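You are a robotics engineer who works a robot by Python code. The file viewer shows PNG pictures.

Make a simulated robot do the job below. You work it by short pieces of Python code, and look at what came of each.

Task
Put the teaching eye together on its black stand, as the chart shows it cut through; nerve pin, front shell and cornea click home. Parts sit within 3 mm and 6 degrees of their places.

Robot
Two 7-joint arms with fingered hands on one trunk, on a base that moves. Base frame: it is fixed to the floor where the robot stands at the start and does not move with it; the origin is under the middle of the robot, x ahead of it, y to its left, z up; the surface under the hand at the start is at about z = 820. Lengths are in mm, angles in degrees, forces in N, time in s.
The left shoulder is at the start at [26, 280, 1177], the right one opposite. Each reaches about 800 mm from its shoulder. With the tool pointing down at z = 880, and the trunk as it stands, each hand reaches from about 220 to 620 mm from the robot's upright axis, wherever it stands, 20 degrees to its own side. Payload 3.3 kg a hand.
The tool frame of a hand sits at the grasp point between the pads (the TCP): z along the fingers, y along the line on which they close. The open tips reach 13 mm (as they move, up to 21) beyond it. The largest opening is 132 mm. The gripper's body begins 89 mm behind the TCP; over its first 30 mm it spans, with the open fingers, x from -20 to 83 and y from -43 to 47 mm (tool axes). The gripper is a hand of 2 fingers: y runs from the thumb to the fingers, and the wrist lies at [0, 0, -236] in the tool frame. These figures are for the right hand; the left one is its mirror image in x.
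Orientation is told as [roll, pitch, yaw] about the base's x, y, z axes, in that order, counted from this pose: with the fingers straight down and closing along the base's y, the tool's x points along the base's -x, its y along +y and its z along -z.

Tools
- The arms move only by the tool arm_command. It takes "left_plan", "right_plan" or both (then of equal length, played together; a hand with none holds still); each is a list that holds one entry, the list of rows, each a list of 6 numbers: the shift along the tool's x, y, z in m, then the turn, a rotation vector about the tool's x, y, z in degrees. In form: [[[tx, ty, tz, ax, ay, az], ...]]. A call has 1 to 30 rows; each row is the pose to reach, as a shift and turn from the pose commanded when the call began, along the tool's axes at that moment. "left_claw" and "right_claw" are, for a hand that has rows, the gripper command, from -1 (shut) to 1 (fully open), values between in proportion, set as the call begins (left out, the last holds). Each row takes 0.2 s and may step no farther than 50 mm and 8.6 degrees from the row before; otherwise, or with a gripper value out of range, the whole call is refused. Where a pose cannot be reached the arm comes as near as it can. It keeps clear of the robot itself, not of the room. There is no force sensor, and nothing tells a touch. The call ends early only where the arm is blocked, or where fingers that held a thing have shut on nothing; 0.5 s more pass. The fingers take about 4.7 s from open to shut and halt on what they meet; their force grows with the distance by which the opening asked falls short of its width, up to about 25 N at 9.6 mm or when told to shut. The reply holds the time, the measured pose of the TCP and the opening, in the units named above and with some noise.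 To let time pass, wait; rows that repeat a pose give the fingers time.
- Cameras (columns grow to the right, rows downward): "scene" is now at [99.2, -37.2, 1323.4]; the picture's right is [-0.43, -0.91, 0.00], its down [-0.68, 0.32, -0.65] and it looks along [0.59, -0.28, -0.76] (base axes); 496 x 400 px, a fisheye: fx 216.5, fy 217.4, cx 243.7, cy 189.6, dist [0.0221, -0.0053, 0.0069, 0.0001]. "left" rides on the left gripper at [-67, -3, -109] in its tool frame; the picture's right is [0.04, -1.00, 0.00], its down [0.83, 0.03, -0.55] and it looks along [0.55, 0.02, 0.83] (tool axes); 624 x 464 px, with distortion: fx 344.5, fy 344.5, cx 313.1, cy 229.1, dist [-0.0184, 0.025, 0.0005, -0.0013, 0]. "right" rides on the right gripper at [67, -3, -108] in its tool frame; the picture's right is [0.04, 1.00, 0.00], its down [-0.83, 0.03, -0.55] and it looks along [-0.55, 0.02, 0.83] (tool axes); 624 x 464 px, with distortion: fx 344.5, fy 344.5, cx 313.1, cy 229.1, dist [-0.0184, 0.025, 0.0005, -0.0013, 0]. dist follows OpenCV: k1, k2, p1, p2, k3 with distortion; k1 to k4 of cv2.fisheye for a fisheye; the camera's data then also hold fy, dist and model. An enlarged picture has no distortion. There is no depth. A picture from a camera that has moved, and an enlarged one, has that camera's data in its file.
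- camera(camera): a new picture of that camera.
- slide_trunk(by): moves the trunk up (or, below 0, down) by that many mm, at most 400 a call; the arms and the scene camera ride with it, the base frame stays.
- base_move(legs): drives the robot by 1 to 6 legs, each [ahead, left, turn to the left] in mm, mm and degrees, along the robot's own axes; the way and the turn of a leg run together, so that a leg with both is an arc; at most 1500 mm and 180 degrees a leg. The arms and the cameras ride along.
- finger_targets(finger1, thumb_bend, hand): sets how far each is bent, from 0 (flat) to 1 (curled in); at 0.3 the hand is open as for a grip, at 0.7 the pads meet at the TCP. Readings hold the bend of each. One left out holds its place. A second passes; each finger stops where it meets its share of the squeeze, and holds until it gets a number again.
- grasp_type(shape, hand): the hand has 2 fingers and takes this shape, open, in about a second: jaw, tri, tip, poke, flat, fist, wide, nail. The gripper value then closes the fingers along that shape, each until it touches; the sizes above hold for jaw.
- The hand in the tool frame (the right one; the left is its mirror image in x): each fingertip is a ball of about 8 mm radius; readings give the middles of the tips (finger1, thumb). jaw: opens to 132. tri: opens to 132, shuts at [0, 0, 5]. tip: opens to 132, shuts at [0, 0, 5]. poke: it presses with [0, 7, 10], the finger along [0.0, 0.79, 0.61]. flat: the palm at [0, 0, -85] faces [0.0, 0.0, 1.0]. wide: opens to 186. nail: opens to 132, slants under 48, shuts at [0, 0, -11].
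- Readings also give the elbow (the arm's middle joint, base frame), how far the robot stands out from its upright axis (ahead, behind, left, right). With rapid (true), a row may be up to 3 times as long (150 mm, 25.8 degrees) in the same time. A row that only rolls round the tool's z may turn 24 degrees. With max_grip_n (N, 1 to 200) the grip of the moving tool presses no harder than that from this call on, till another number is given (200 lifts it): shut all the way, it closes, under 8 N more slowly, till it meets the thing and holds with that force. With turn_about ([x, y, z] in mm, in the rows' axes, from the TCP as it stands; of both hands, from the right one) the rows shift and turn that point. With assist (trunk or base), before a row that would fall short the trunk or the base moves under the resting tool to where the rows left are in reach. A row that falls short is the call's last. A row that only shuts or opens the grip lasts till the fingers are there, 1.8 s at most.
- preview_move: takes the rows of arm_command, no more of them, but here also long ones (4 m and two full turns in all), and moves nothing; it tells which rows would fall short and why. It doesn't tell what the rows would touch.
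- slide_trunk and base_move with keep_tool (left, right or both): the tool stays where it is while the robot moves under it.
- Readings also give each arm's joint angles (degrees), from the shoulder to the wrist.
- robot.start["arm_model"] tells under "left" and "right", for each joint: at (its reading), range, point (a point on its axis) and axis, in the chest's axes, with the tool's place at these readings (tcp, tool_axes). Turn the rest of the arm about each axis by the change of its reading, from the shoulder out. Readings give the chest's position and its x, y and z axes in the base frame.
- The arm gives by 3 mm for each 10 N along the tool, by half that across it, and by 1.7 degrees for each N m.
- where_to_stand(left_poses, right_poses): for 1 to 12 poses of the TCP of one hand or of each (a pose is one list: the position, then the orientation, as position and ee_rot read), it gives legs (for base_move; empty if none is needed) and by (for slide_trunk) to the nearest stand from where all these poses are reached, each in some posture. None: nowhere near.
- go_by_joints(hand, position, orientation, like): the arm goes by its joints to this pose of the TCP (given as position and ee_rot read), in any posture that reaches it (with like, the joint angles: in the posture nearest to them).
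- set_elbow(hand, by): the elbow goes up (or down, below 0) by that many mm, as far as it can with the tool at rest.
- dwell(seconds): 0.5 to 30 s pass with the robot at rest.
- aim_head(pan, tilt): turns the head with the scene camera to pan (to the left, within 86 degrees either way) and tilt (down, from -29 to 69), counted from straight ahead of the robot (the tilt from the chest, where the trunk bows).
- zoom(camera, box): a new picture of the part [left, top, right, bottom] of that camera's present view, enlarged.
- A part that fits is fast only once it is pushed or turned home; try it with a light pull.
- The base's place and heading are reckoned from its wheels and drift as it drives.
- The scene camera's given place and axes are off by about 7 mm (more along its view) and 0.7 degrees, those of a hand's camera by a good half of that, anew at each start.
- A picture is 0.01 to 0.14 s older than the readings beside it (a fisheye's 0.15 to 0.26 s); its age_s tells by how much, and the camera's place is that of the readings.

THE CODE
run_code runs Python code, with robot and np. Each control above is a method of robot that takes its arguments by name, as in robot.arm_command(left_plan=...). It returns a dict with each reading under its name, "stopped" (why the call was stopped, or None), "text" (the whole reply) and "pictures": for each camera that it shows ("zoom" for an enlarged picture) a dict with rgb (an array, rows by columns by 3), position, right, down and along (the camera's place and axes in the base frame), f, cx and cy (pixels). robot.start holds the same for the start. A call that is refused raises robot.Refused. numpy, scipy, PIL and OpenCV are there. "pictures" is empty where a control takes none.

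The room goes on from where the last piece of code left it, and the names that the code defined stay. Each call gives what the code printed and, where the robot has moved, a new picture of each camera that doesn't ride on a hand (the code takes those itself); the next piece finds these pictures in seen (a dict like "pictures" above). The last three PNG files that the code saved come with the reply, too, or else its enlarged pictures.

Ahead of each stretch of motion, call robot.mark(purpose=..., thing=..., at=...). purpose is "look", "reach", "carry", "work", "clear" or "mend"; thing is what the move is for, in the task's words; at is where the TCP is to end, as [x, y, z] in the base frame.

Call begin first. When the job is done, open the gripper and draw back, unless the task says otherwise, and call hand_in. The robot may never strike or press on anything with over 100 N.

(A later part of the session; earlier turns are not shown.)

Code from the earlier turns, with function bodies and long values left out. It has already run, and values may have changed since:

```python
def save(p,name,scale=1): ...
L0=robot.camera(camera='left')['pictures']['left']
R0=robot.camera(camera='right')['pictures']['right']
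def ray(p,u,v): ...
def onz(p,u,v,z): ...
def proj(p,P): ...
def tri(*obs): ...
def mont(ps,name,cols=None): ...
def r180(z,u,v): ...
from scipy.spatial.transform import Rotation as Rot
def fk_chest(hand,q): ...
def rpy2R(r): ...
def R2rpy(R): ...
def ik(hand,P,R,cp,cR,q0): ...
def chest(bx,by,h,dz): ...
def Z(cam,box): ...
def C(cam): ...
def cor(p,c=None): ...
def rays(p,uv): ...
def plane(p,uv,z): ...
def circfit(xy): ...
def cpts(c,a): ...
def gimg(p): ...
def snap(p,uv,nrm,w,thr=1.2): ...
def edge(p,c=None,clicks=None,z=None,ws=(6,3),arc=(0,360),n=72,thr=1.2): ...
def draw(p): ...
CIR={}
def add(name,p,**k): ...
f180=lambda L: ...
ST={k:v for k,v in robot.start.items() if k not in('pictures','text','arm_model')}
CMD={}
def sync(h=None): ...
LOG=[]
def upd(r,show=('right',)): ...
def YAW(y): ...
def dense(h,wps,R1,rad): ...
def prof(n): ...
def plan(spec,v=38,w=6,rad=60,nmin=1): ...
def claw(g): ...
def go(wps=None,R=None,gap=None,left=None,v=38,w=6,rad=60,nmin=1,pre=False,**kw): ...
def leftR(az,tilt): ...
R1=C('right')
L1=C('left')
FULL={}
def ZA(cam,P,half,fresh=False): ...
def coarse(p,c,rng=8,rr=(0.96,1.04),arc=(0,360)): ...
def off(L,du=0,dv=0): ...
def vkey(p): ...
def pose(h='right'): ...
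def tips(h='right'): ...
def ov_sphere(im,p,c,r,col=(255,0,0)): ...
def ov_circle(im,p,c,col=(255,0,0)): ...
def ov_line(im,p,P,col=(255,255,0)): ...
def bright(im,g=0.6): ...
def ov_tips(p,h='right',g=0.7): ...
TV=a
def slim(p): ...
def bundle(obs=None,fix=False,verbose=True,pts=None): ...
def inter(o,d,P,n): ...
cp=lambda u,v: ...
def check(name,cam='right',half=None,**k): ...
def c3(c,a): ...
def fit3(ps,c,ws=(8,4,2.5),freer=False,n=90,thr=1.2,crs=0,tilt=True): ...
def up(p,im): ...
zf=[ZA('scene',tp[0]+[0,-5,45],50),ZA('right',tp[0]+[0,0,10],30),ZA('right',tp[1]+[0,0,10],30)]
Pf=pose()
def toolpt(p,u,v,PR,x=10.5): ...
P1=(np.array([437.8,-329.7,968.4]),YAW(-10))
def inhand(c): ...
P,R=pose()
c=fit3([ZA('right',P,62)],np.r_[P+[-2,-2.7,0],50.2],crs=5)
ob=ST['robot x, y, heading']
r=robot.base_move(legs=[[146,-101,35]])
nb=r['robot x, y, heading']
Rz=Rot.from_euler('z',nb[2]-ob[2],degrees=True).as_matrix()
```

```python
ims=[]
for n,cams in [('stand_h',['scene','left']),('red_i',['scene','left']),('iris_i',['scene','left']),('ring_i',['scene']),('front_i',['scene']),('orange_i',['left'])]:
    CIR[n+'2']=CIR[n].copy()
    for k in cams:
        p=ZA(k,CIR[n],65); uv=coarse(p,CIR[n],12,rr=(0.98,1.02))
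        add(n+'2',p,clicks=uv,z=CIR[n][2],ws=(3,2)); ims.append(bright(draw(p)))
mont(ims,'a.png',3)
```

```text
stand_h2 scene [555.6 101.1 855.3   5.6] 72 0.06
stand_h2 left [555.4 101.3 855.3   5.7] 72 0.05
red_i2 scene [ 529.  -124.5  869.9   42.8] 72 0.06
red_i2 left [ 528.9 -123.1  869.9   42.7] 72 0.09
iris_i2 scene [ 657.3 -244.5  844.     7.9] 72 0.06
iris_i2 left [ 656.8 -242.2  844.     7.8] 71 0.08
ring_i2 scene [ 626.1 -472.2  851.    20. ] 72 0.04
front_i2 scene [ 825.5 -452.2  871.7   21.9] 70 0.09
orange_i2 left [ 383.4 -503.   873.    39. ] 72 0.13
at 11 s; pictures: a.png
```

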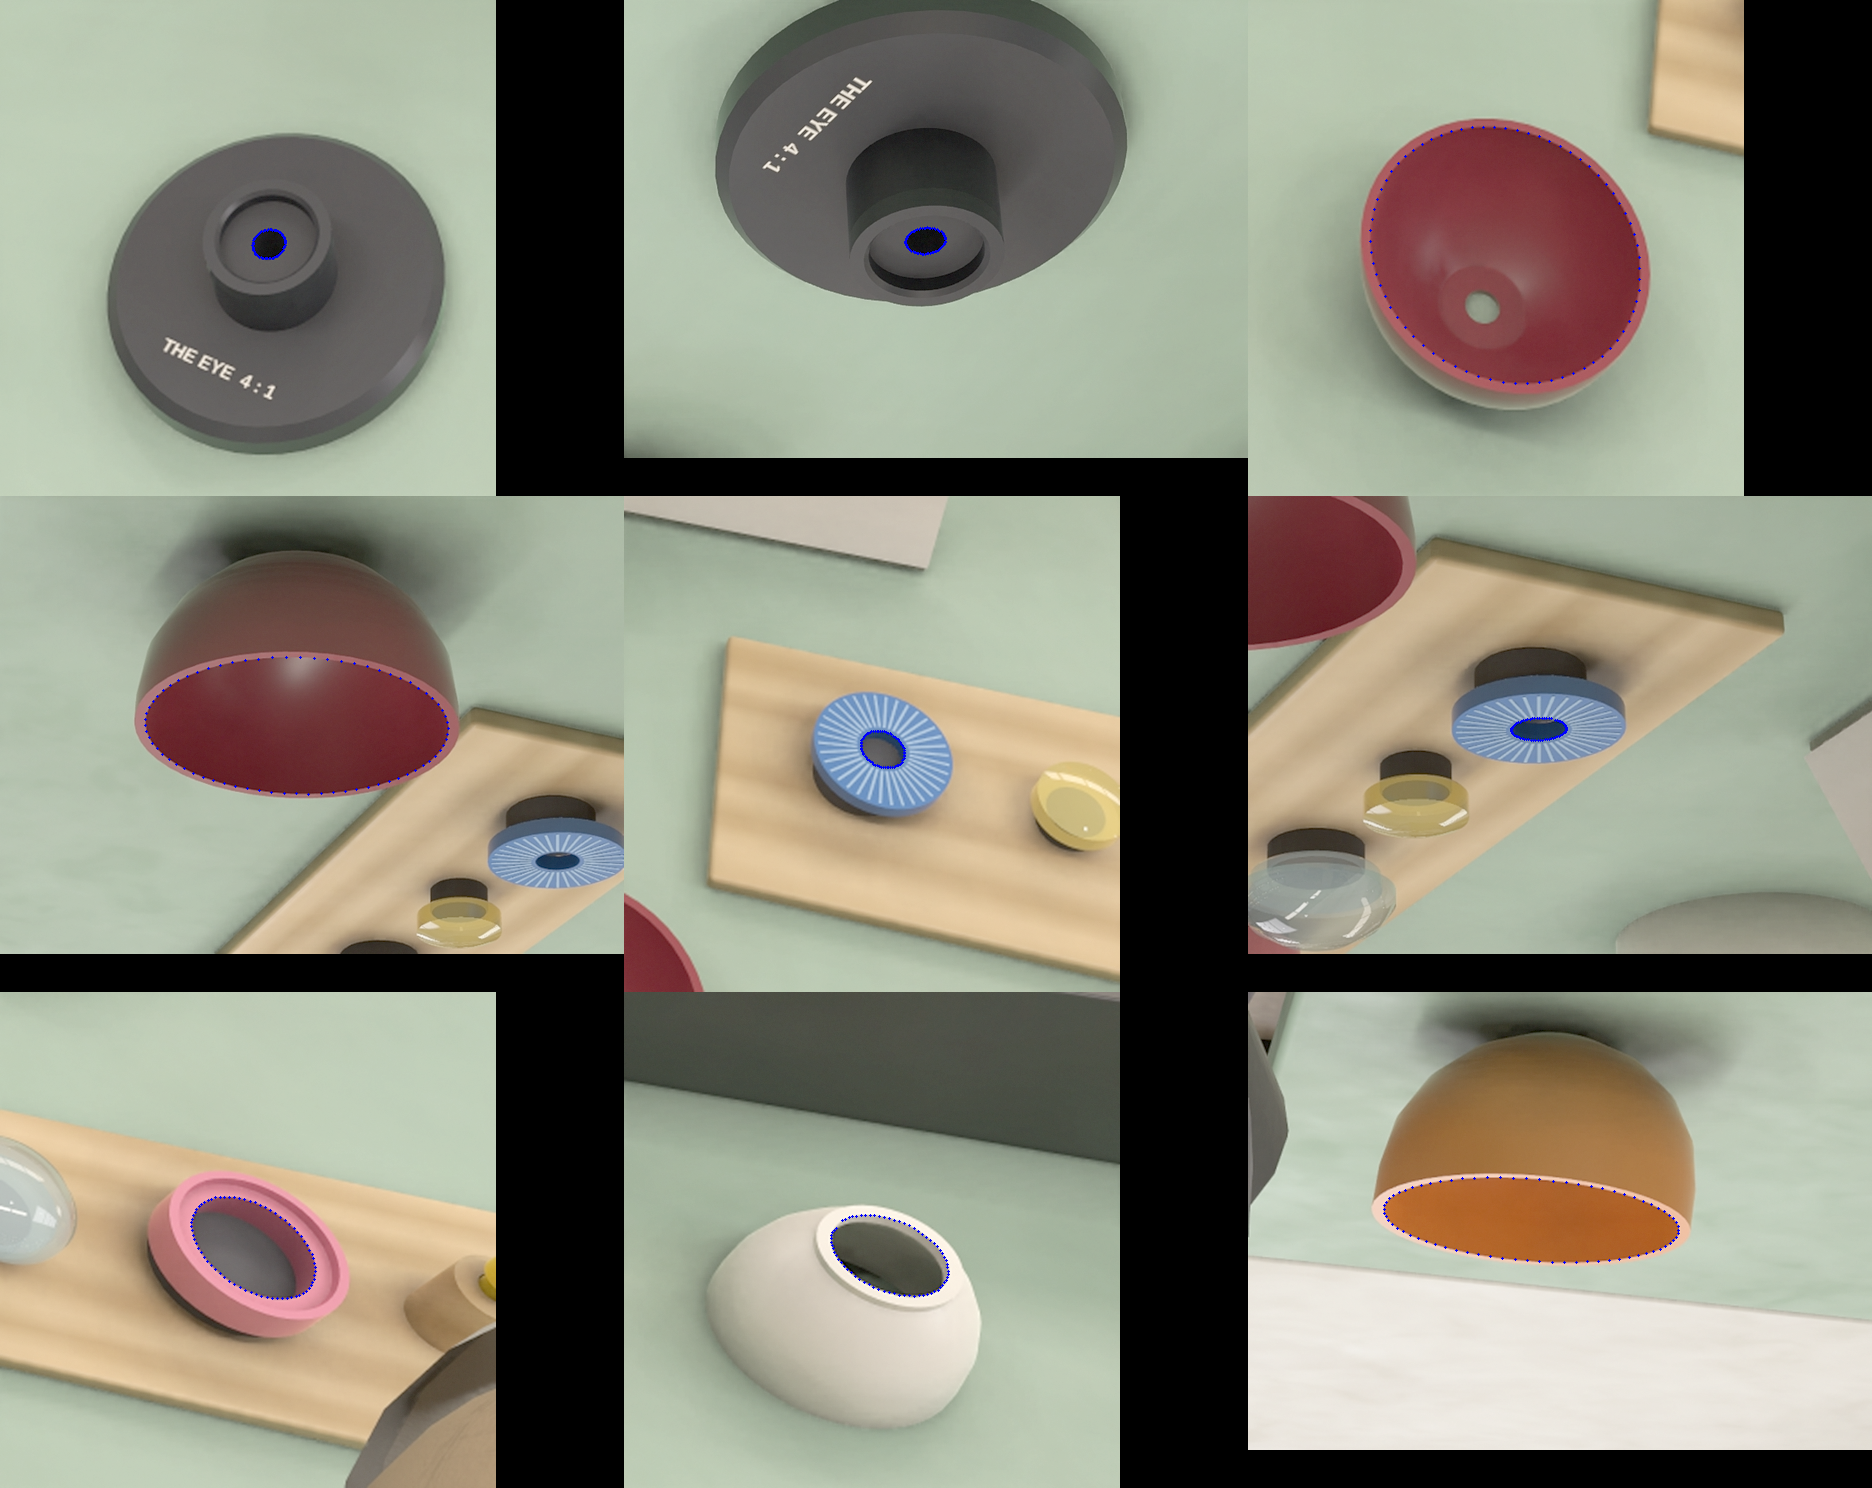

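```python
def prof(n):
    w=np.ones(n)
    if n>=7: w[0]=0.4; w[1]=0.8; w[-3]=0.75; w[-2]=0.42; w[-1]=0.12
    elif n>=3: w[0]=0.7; w[-1]=0.35
    return np.cumsum(w)/w.sum()
sync()
AX=np.array([555.5,101.2])
robot.mark(purpose='carry',thing='back shell',at=[556,105,914])
go([[570,92,975],[555.9,105.1,929]],YAW(25),left=([[448,322,965]],leftR(-65,30)),pre=True)
r=go([[570,92,975],[555.9,105.1,929]],YAW(25),left=([[448,322,965]],leftR(-65,30)))
P,R=pose()
ps=[ZA(k,P+[0,0,-20],80) for k in ('right','left','scene')]
for p in ps: c=fit3([p],np.r_[P+[-.4,-3.9,-2],50.2],crs=4); print(inhand(c))
mont([up(p,bright(draw(p))) for p in ps],'a.png')
pl=ZA('left',np.r_[AX,868],30); save(up(pl,bright(pl['rgb'])),'b.png',1.5)
```

```text
10 every row is in reach
left fingertips at the last pose, as now bent (base frame): [[382.0, 290.0, 960.0], [517.0, 352.0, 960.0]]
right fingertips at the last pose, as now bent (base frame): [[535.0, 152.0, 923.0], [581.0, 54.0, 923.0]]
right [558.6, 105.0, 928.4] [0.0, 0.0, 25.2] gap 89.7 tips [[0.4, 52.4, 5.4], [0.8, -56.1, 5.0]] q [95.8, 1.3, -112.7, 77.5, -68.9, 9.6, 86.1] cmd [555.9 105.1 929. ]
left [447.7, 323.6, 963.4] [0.1, 29.9, 115.0] gap 132.0 tips [[-0.5, 74.2, 5.2], [-0.4, -75.0, 5.3]] q [88.3, 30.9, -98.1, 77.2, -61.5, 23.4, -48.7] cmd [448. 322. 965.]
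fit [556.7 102.6 926.7  50.2   0.4  -0.1] [('right', 83, 0.12)]
[ 2.8 -1.4  1.7]
fit [561.2  89.8 921.5  50.2   0.9   0. ] [('left', 75, 0.42)]
[  4.1 -14.8   6.9]
fit [558.5 104.3 925.1  50.2   0.6  -0. ] [('scene', 79, 0.11)]
[ 0.4 -0.6  3.3]
at 14 s; pictures: scene, a.png, b.png
```

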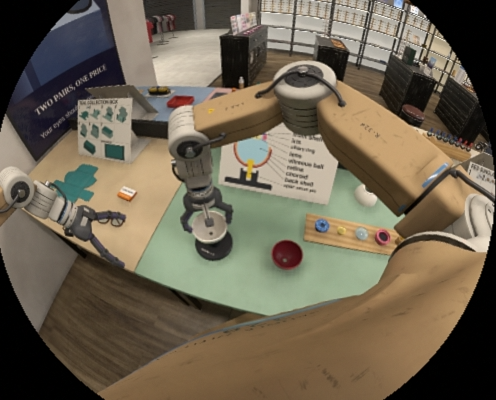

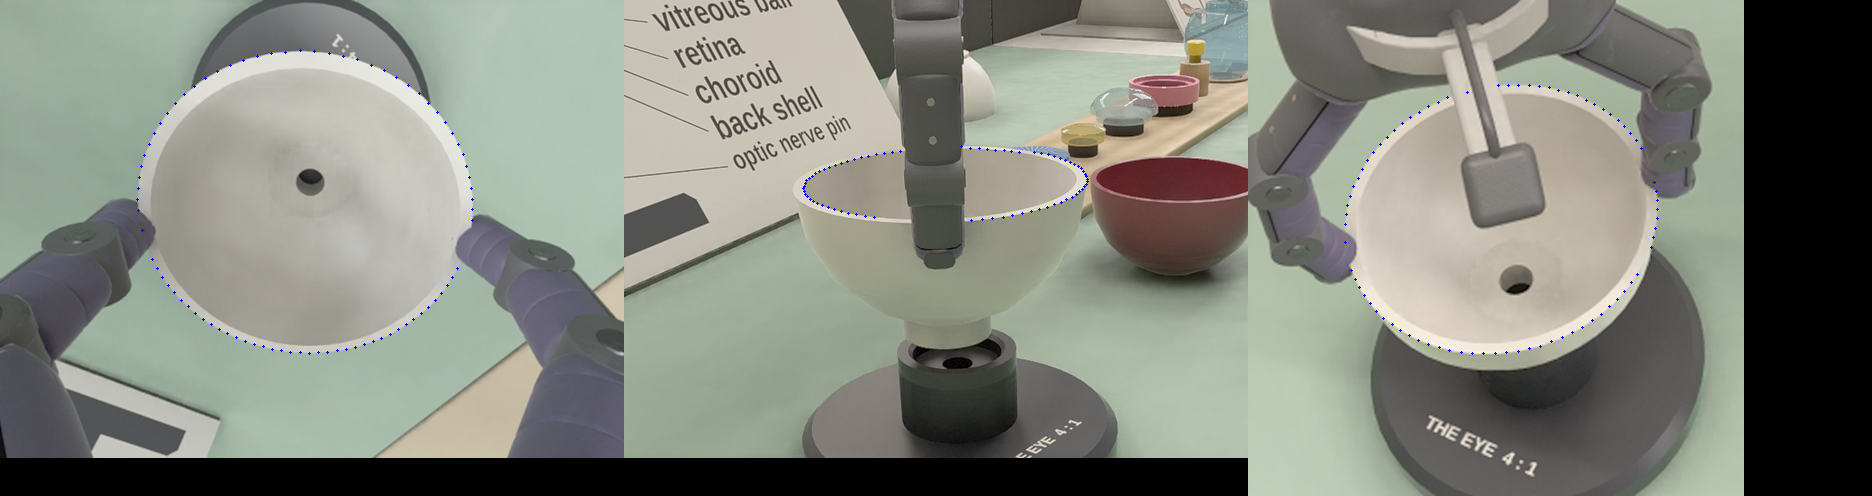

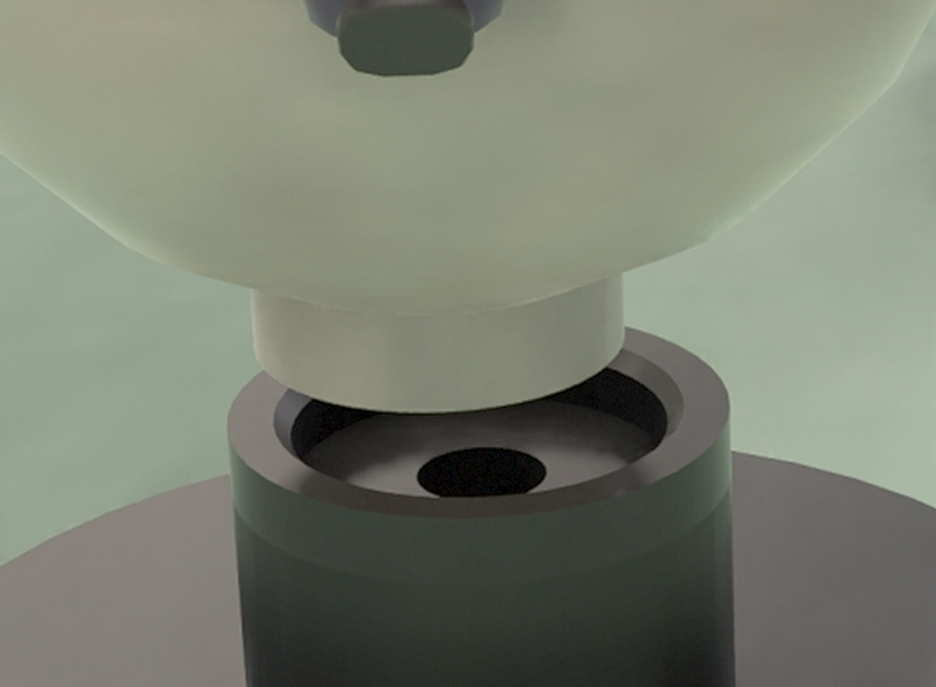

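```python
def uvw(d,az=25):
    a=np.radians(az); return np.array([d[0]*np.cos(a)+d[1]*np.sin(a),-d[0]*np.sin(a)+d[1]*np.cos(a)])
def xy(f,l,az=25):
    a=np.radians(az); return np.array([f*np.cos(a)-l*np.sin(a),f*np.sin(a)+l*np.cos(a),0])
pr=ZA('right',np.r_[AX+xy(-25,0)[:2],830],55); psn=ZA('scene',np.r_[AX,830],65); plf=ZA('left',np.r_[AX,830],55)
ims=[]
for p in (pr,psn,plf):
    im=bright(p['rgb'],0.5)
    for z,rr in ((819.8,60),(829.8,60),(833.8,56)): ov_circle(im,p,[*AX,z,rr])
    ims.append(up(p,im))
mont(ims,'a.png')
c=fit3([ps[1]],[558.5,103.5,925.5,50.2],ws=(5,3,2)); print(uvw(c[:2]-AX))
H,W=pl['rgb'].shape[:2]; fl=lambda L,s=1.5,du=0,dv=0:[(W-1-(u-du)/s,H-1-(v-dv)/s) for u,v in L]
c1,_,_=edge(pl,clicks=fl([(228,425),(480,518),(730,410),(300,485),(660,480)]),z=861.8,ws=(3,2)); print(c1,uvw(c1[:2]-AX))
c2,_,_=edge(pl,clicks=fl([(258,355),(300,392),(440,412),(580,380),(620,345)]),z=869.8,ws=(3,2),arc=(40,190)); print(c2,uvw(c2[:2]-AX))
```

```text
fit [556.8 103.1 925.1  50.2   1.2   0.5] [('left', 73, 0.44)]
[2.  1.2]
[554.7 101.3 861.8  22.1] [-0.7  0.4]
[556.5 104.3 869.8  16.1] [2.2 2.4]
at 14 s; pictures: a.png
```

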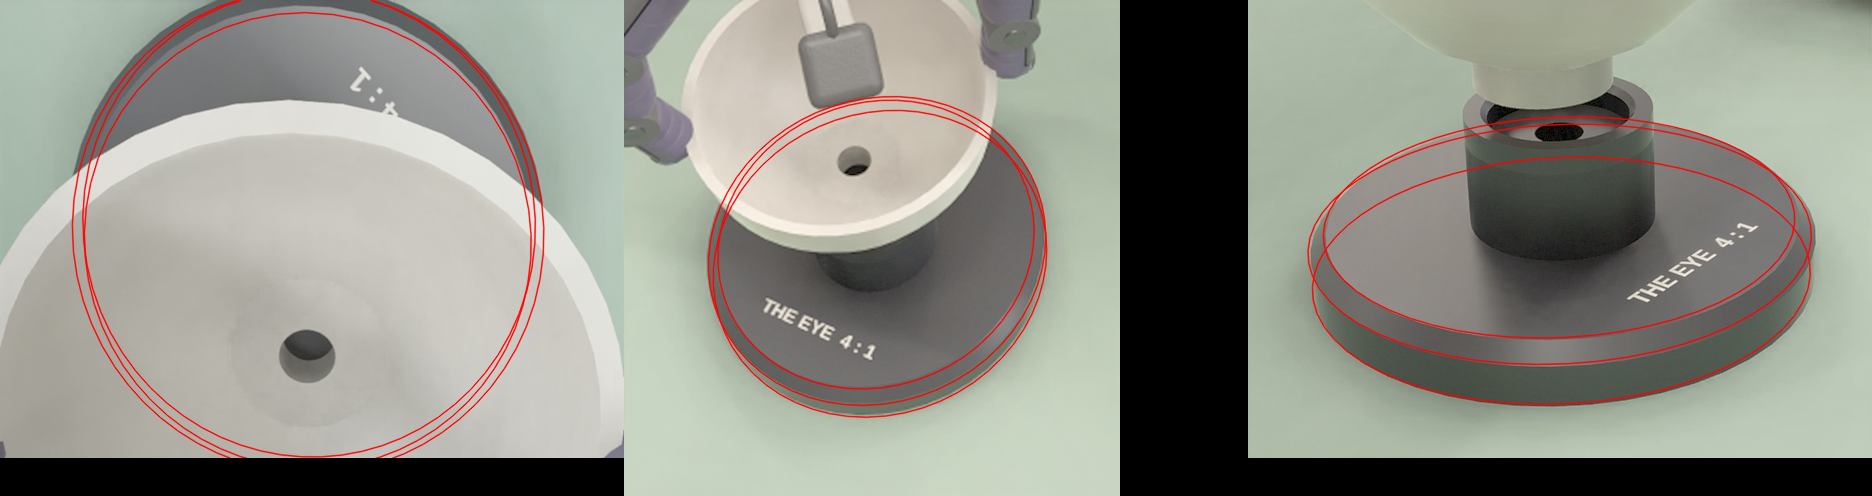

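```python
def rel(f=0,l=0,z=0,az=25): return CMD['right'][0]+xy(f,l,az)+[0,0,z]
r=go([rel(-2.9,-1.5,-3),rel(-2.9,-1.5,-14.3)],v=3,rad=2)
def look(z,half=70,name='a.png',cams=('right','left','scene'),g=0.7,ctr=None):
    ps=[ZA(k,np.r_[AX if ctr is None else ctr[:2],z],half) for k in cams]; mont([up(p,bright(p['rgb'],g)) for p in ps],name); return ps
ps=look(895)
for p in ps: c=fit3([p],np.r_[AX,911.8,50.2],ws=(5,3,2)); print(inhand(c))
pl=ZA('left',np.r_[AX,868],30); save(up(pl,bright(pl['rgb'])),'b.png',1.5)
```

```text
right [556.1, 102.3, 913.4] [0.0, 0.0, 25.2] gap 89.7 tips [[0.1, 52.7, 4.7], [0.8, -56.1, 5.0]] q [94.1, 1.5, -113.2, 77.6, -67.9, 8.0, 86.1] cmd [553.9 102.5 914.7]
fit [555.3  99.7 913.6  50.2   0.6  -0. ] [('right', 84, 0.14)]
[ 1.8 -2.  -0.2]
fit [555.  100.6 911.9  50.2   0.7   0.1] [('left', 78, 0.11)]
[ 1.7 -1.1  1.5]
fit [557.3 100.8 912.   50.2   0.6   0.2] [('scene', 77, 0.11)]
[-0.5 -1.9  1.4]
at 16 s; pictures: scene, a.png, b.png
```

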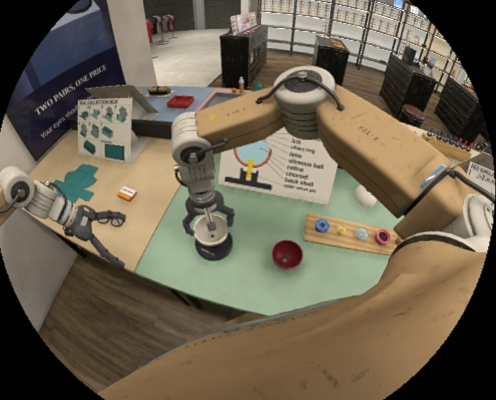

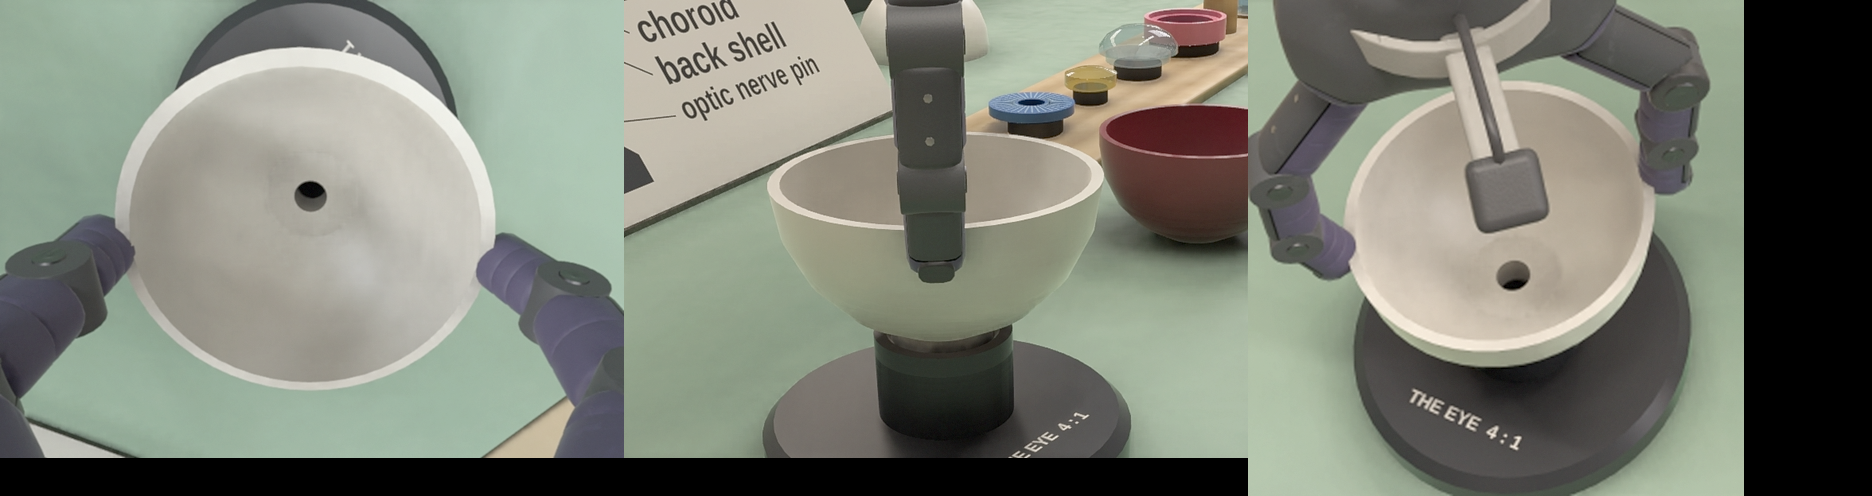

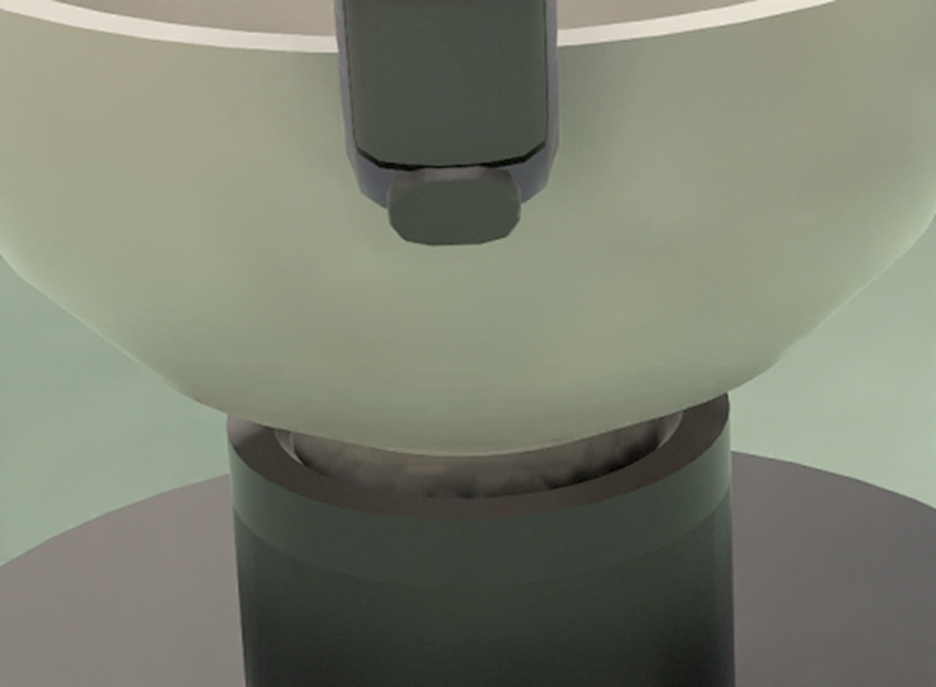

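```python
CMD['right']=(CMD['right'][0]+[2.3,-0.1,-1.0],YAW(25.2))
def grip(gap,**k):
    return upd(robot.arm_command(right_plan=[[[0,0,0,0,0,0]]],right_claw=claw(gap),**k))
robot.mark(purpose='clear',thing='back shell',at=[556,102,945])
grip(112)
RED=np.array([529,-124,869.7])
robot.mark(purpose='reach',thing='choroid',at=[529,-124,871.5])
r=go([rel(z=55),RED+[0,0,75],RED+[0,0,1.8]],YAW(25),rad=35,v=35)
P,R=pose()
ps=look(875,ctr=RED)
for p in ps: c=fit3([p],np.r_[RED,42.7],ws=(5,3,2)); print(inhand(c))
print('white')
pw=look(895,name='b.png',cams=('left','scene'))
for p in pw: c=fit3([p],np.r_[AX,911.8,50.2],ws=(5,3,2))
```

```text
right [555.9, 102.3, 913.6] [0.0, 0.0, 25.2] gap 112.3 tips [[0.4, 64.0, 4.8], [0.2, -64.6, 4.5]] q [94.1, 1.4, -113.2, 77.6, -67.9, 8.0, 86.1] cmd [556.2 102.4 913.7]
right [526.5, -125.2, 871.6] [-0.2, -0.1, 24.6] gap 112.2 tips [[0.4, 64.0, 4.8], [0.2, -64.6, 4.5]] q [90.1, 38.7, -121.1, 128.6, -64.9, -19.5, 95.2] cmd [ 529.  -124.   871.5]
fit [ 528.5 -125.8  874.1   42.7    0.     3.1] [('right', 68, 0.35)]
[-1.6 -1.4 -2.5]
fit [ 528.5 -124.9  870.2   42.7    0.1    0.2] [('left', 81, 0.06)]
[-1.9 -0.5  1.4]
fit [ 530.1 -123.5  869.6   42.7   -0.1   -0.4] [('scene', 59, 0.12)]
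[-4.   0.1  2. ]
white
fit [555.1 100.  912.4  50.2  -0.    0.2] [('left', 90, 0.1)]
fit [556.8 101.8 911.1  50.2  -0.1  -0.1] [('scene', 88, 0.09)]
at 21 s; pictures: scene, a.png, b.png
```

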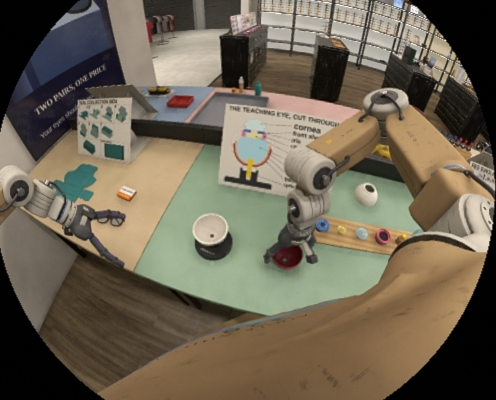

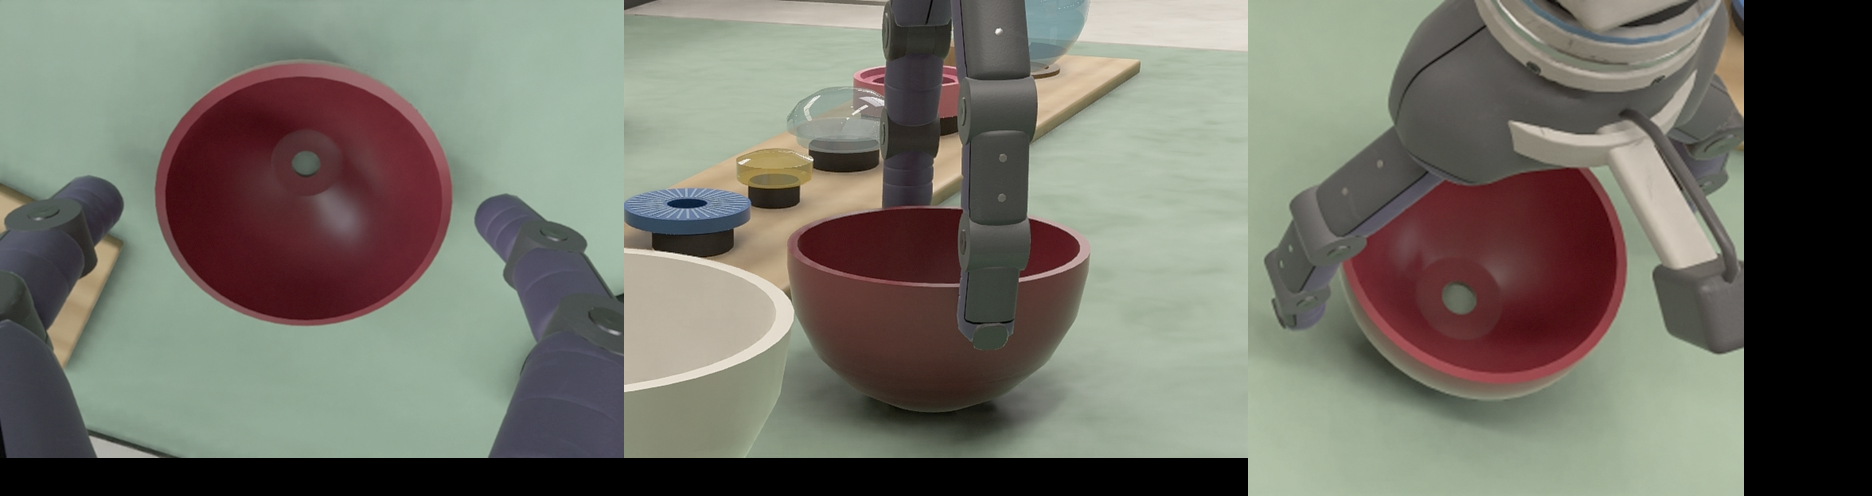

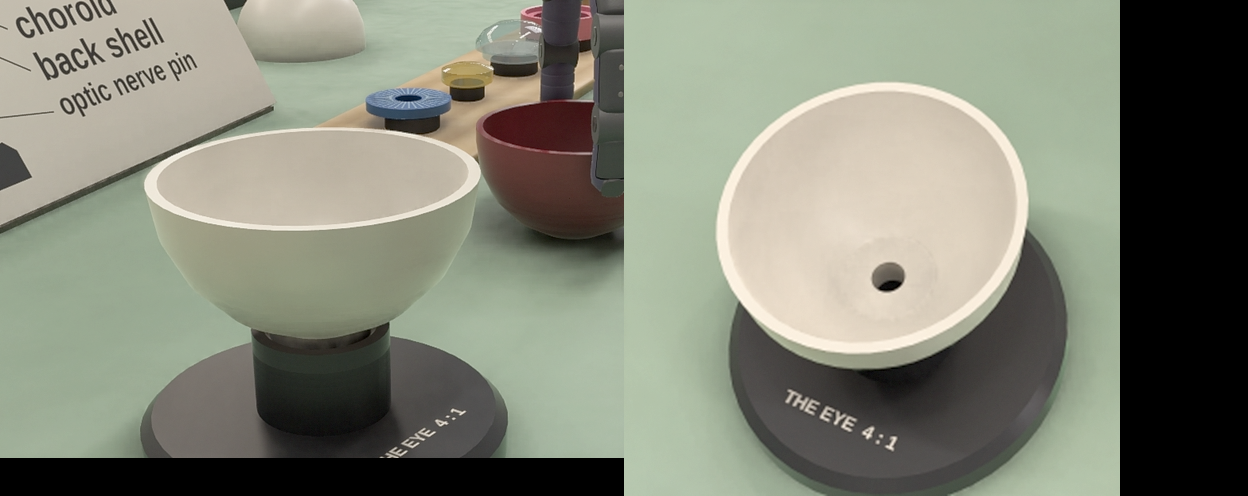

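```python
c=fit3([ps[0]],np.r_[528,-125.5,870,42.7],ws=(5,3,2),crs=4); print(inhand(c))
c=fit3([ps[0]],np.r_[c[:3],45.8],ws=(3,2),freer=False); print(inhand(c))
for l in LOG[-5:]: print(l['time_s'],l['chest position'],l['chest axes'],l['robot x, y, heading'],l['left_position'],l['left_ee_rot'])
mont([ov_tips(ps[0]),draw(ps[0])],'a.png')
```

```text
fit [ 529.9 -126.2  870.4   42.7   -0.3    0.3] [('right', 90, 0.07)]
[-2.6 -2.3  1.2]
fit [ 529.8 -126.2  870.2   45.8   -0.5   -0.1] [('right', 90, 0.12)]
[-2.6 -2.3  1.4]
11.3 [171.8, -47.4, 1285.3] [[0.8269, 0.5622, -0.0123], [-0.5622, 0.827, 0.0003], [0.0103, 0.0067, 0.9999]] [167.4, -49.7, 34.2] [432.4, 312.3, 1095.3] [-0.2, 30.2, 114.3]
14.4 [171.2, -45.8, 1285.0] [[0.8275, 0.5613, -0.0128], [-0.5614, 0.8275, -0.0009], [0.0101, 0.0079, 0.9999]] [167.0, -49.8, 34.2] [447.7, 323.6, 963.4] [0.1, 29.9, 115.0]
16.1 [171.2, -45.8, 1285.0] [[0.8275, 0.5613, -0.0129], [-0.5614, 0.8276, -0.0009], [0.0101, 0.008, 0.9999]] [167.0, -49.8, 34.2] [447.8, 323.2, 963.8] [0.1, 29.9, 115.0]
17.3 [171.2, -45.8, 1285.0] [[0.8275, 0.5613, -0.0128], [-0.5614, 0.8275, -0.0009], [0.0101, 0.0079, 0.9999]] [167.0, -49.8, 34.2] [447.8, 323.2, 963.7] [0.1, 29.9, 115.0]
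20.9 [172.3, -46.0, 1281.4] [[0.8275, 0.5614, -0.0126], [-0.5614, 0.8275, 0.0002], [0.0105, 0.0069, 0.9999]] [167.0, -49.8, 34.2] [448.0, 322.4, 964.9] [0.1, 29.9, 115.0]
at 21 s; pictures: a.png
```

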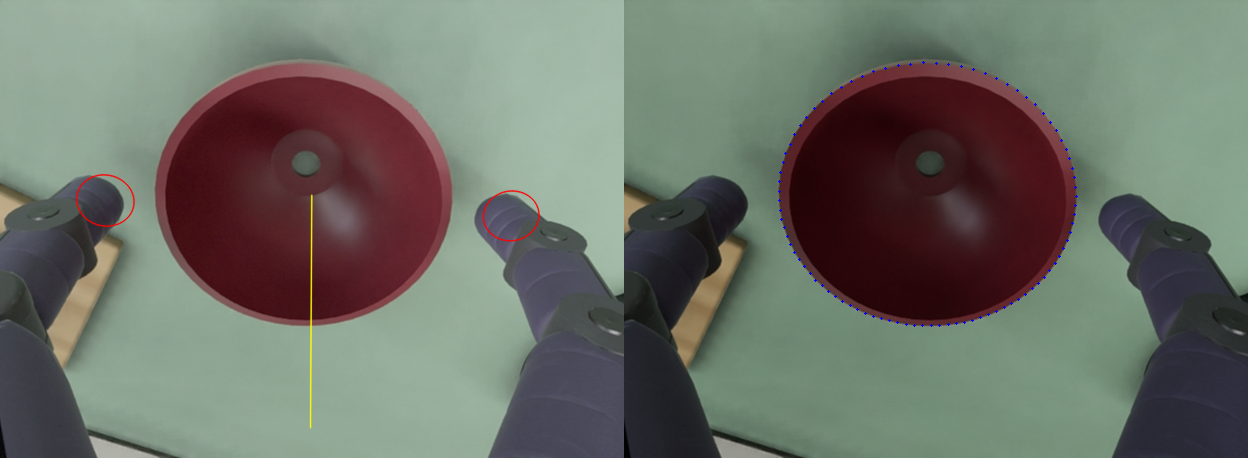

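```python
def camtool(p,PR):
    P,R=PR; Rc=np.stack([p['right'],p['down'],p['along']],1); return R.T@(p['position']-P), R.T@Rc
np.set_printoptions(precision=2)
for p,PR in [(R0,(np.array([304.4,-276,1156.3]),rpy2R([.1,.2,-.1]))),(R1,(np.array([437.8,-329.7,968.4]),rpy2R([-.1,0,-10]))),(zf[1],Pf),(pr,(np.array([558.6,105,928.4]),rpy2R([0,0,25.2]))),(ps[0],pose())]:
    t,M=camtool(p,PR); print(t,Rot.from_matrix(M).as_euler('xyz',degrees=True),p['age_s'])
np.set_printoptions(precision=1)
tp=tips(); a=[ZA('right',tp[1],20),ZA('right',tp[0],20)]
mont([ov_tips(p) for p in a],'a.png')
```

```text
[  67.68   -1.73 -109.07] [-33.69   0.09  87.66] 0.045
[  67.06   -2.27 -108.5 ] [-33.56   0.05  87.55] 0.031
[  67.51   -3.2  -110.21] [-33.64   0.1   87.64] 0.027
[  68.87   -0.97 -108.9 ] [-33.73  -0.13  87.77] 0.048
[  65.32   -4.37 -109.4 ] [-33.41  -0.08  87.73] 0.036
at 21 s; pictures: a.png
```

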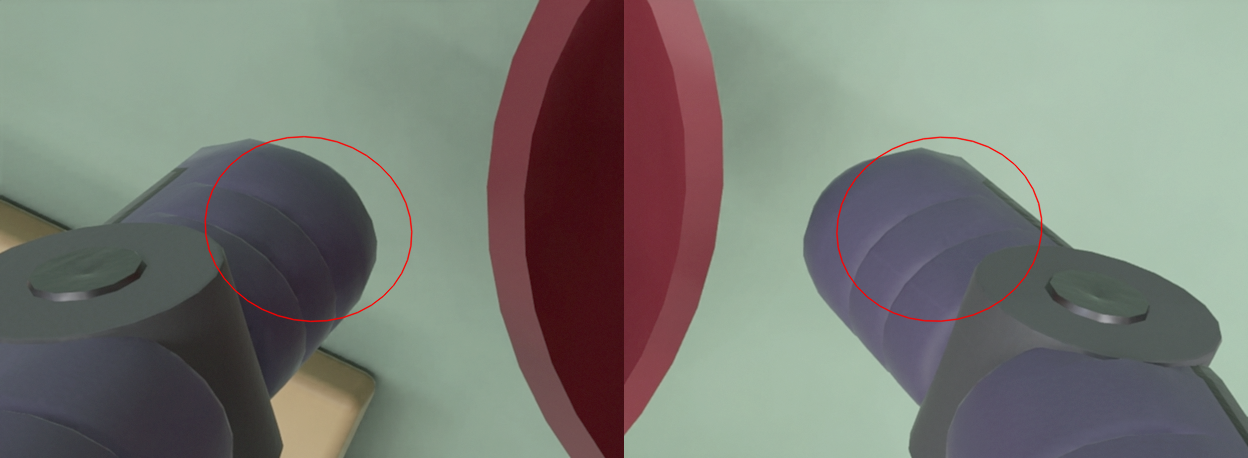

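```python
CT=camtool(R1,(np.array([437.8,-329.7,968.4]),rpy2R([-.1,0,-10])))
def rpose(h='right'): return np.array(ST[h+'_position'],float),rpy2R(ST[h+'_ee_rot'])
def pose(h='right'):
    if h!='right': return rpose(h)
    if FULL.get(h,(None,))[0]!=ST['time_s']: FULL[h]=(ST['time_s'],C(h))
    p=FULL[h][1]; Rc=np.stack([p['right'],p['down'],p['along']],1); R=Rot.from_matrix(Rc@CT[1].T).as_matrix()
    return p['position']-R@CT[0],R
print(pose()[0],R2rpy(pose()[1]),inhand(c))
d=inhand(c)
r=go([rel(-d[0],d[1],-0.3)],gap=0,max_grip_n=6)
ps=look(875,ctr=RED)
c=fit3([ps[0]],np.r_[c[:3],42.7],ws=(5,3,2),crs=3); print(inhand(c),ST['right_bend'])
```

```text
[ 528.9 -126.9  872.3] [-0.3  0.  24.4] [-1.2  0.3  2.1]
right [529.6, -124.0, 871.9] [-0.2, -0.1, 24.6] gap 104.7 tips [[0.1, 59.0, 4.9], [-0.2, -58.8, 5.0]] q [90.0, 38.8, -121.0, 128.3, -64.9, -19.4, 94.9] cmd [ 529.9 -123.2  871.2]
fit [ 529.5 -123.6  871.7   42.7   -0.1    0.2] [('right', 90, 0.08)]
[0.  0.1 1.5] [0.39, 0.38]
at 22 s; pictures: scene, a.png
```

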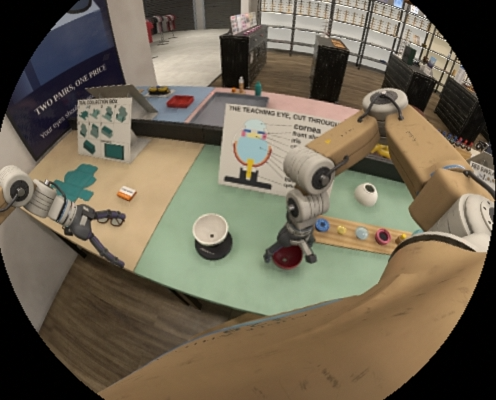

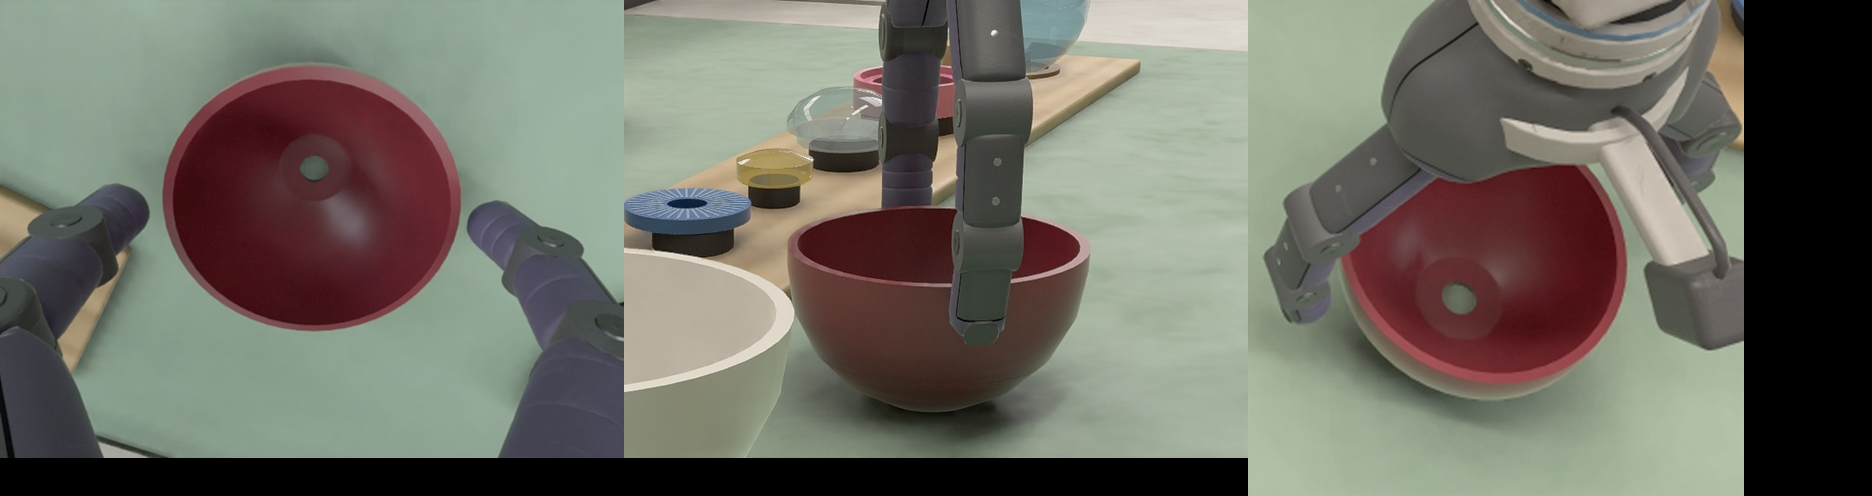

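```python
grip(0)
ps=look(875,ctr=RED)
c=fit3([ps[0]],np.r_[pose()[0]-[0,0,1.5],42.7],ws=(5,3,2),crs=3); print(inhand(c),ST['right_bend'])
```

```text
right [529.5, -124.1, 871.9] [-0.2, -0.1, 24.6] gap 80.6 tips [[0.1, 44.0, 5.1], [-0.2, -58.8, 5.0]] q [90.0, 38.8, -121.0, 128.3, -64.9, -19.4, 94.9] cmd [ 529.9 -123.2  871.2]
fit [ 532.9 -123.8  867.8   42.7   -3.4   -6.4] [('right', 42, 0.23)]
[-3.2 -1.4  5.4] [0.48, 0.42]
at 23 s; pictures: scene, a.png
```

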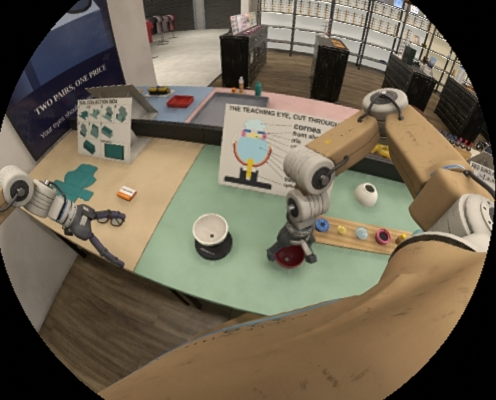

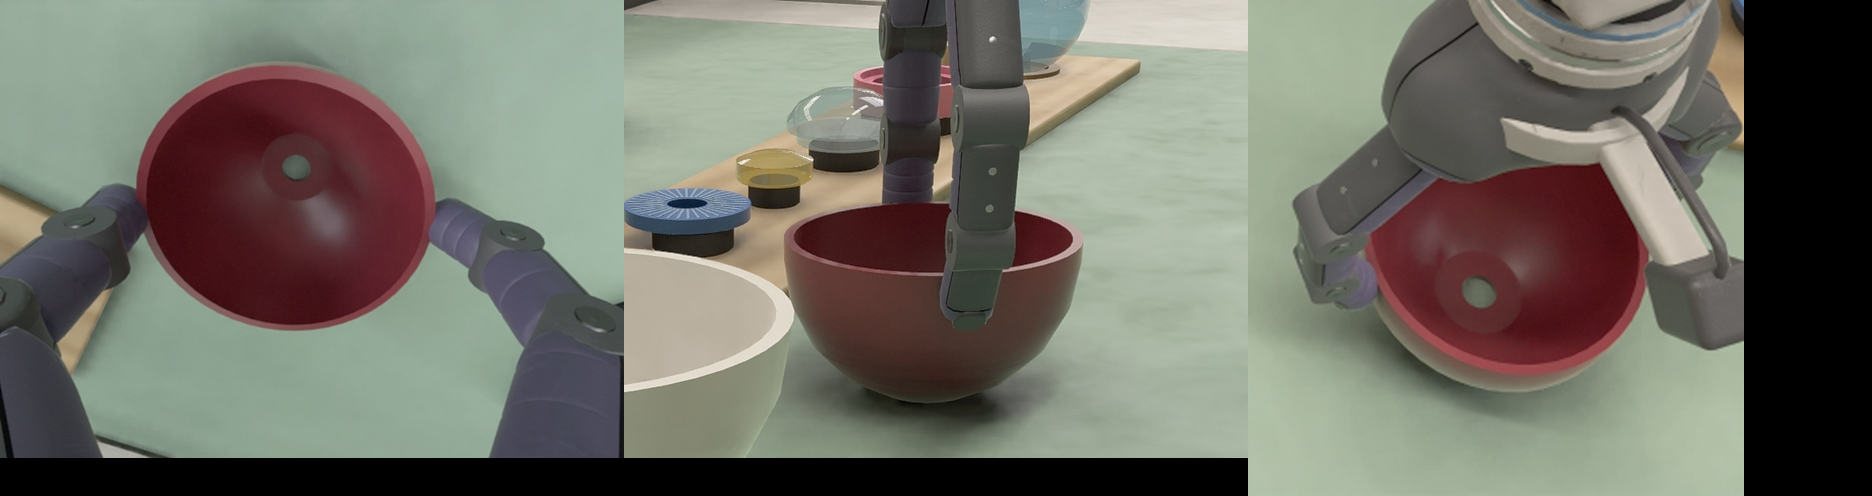

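```python
P,R=pose()
c=fit3([ps[0]],np.r_[P+R@[0,-7.4,1.0],42.7],ws=(5,3,2),crs=4); print(inhand(c))
c2=fit3([ps[1]],c,ws=(5,3,2),crs=3); print(inhand(c2))
tp=tips(); a=[ZA('right',tp[1],25),ZA('right',tp[0],25)]
mont([draw(ps[0])]+[ov_tips(p) for p in a],'a.png')
```

```text
fit [ 532.9 -130.9  871.8   42.7    0.6    0.8] [('right', 90, 0.06)]
[-0.2 -7.8  1.4]
fit [ 532.  -132.3  870.4   42.7    0.8    0.8] [('left', 85, 0.08)]
[ 1.2 -8.7  2.8]
at 23 s; pictures: a.png
```

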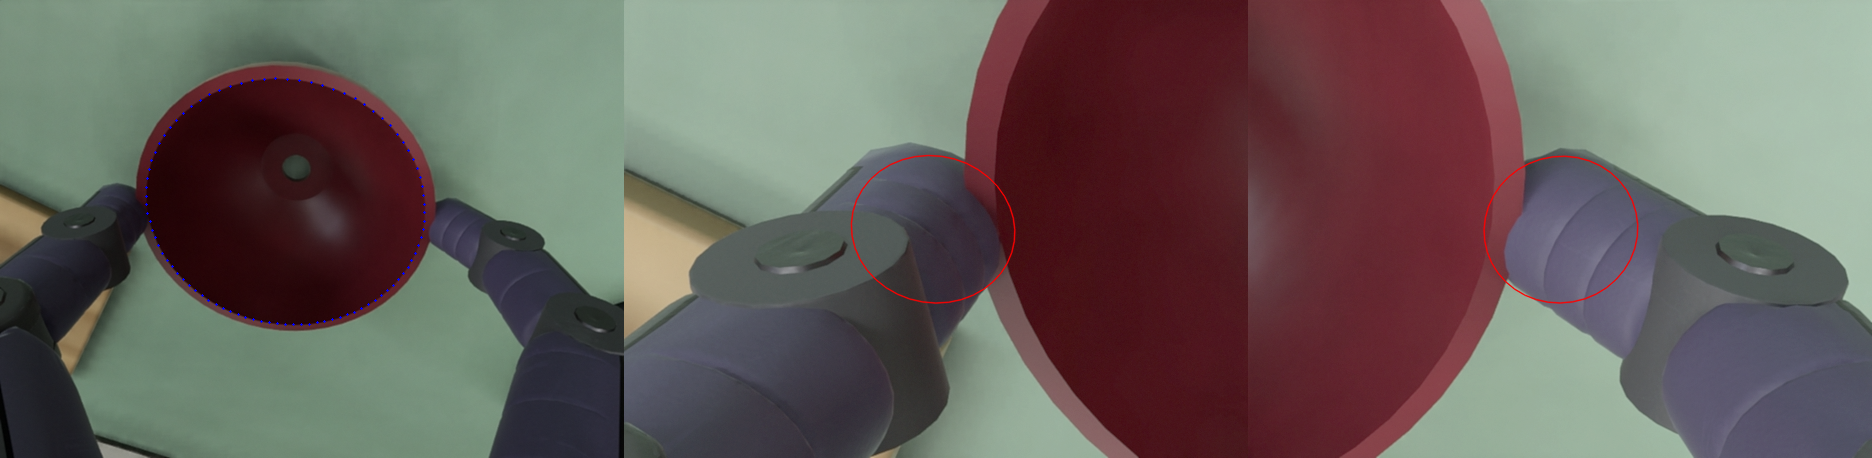

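```python
AX=np.array([555.2,100.7])
def over(d,z,az=25): return np.r_[AX,z]-YAW(az)@np.array([d[0],d[1],0])
d=inhand(c)
robot.mark(purpose='carry',thing='choroid',at=[float(x) for x in over(d,925)])
r=go([rel(z=125),over(d,1000),over(d,953)],YAW(25),rad=45,v=32)
def held(r_,d0,crs=4,half=None,show=None,**k):
    P,R=pose(); c0=P+R@np.array(d0,float); p=ZA('right',c0,half or max(r_*1.35,22))
    c=fit3([p],np.r_[c0,r_],ws=(5,3,2),crs=crs,**k); print('in hand',inhand(c)); return c,p
c,p=held(42.7,d)
ps=look(925,80)
cl=fit3([ps[1]],c,ws=(5,3,2),crs=2); cw=fit3([ps[1]],np.r_[AX,912,50.2],ws=(4,2))
cs=fit3([ps[2]],c,ws=(5,3,2),crs=2); cws=fit3([ps[2]],np.r_[AX+[1,1],912,50.2],ws=(4,2),tilt=False)
print(uvw(c[:2]-AX),uvw(cl[:2]-AX),uvw(cs[:2]-AX))
```

```text
right [551.7, 108.0, 952.3] [-0.2, -0.1, 24.6] gap 80.5 tips [[0.1, 44.0, 5.1], [-0.2, -58.8, 5.0]] q [101.2, -0.2, -115.7, 80.5, -66.3, 14.3, 90.8] cmd [551.7 107.7 953. ]
fit [555.2 100.3 951.1  42.7   0.4   1.1] [('right', 90, 0.1)]
in hand [-0.2 -8.   1.4]
fit [555.2 102.6 950.3  42.7   0.6   1. ] [('left', 84, 0.06)]
fit [555.8 101.6 912.3  50.2  -0.2   0.1] [('left', 58, 0.15)]
fit [550.9 100.4 960.4  42.7  -1.7  -0.8] [('scene', 71, 0.41)]
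fit [557.2 101.8 910.5  50.2   0.    0. ] [('scene', 50, 0.2)]
[-0.1 -0.4] [0.8 1.7] [-4.   1.6]
at 27 s; pictures: scene, a.png
```

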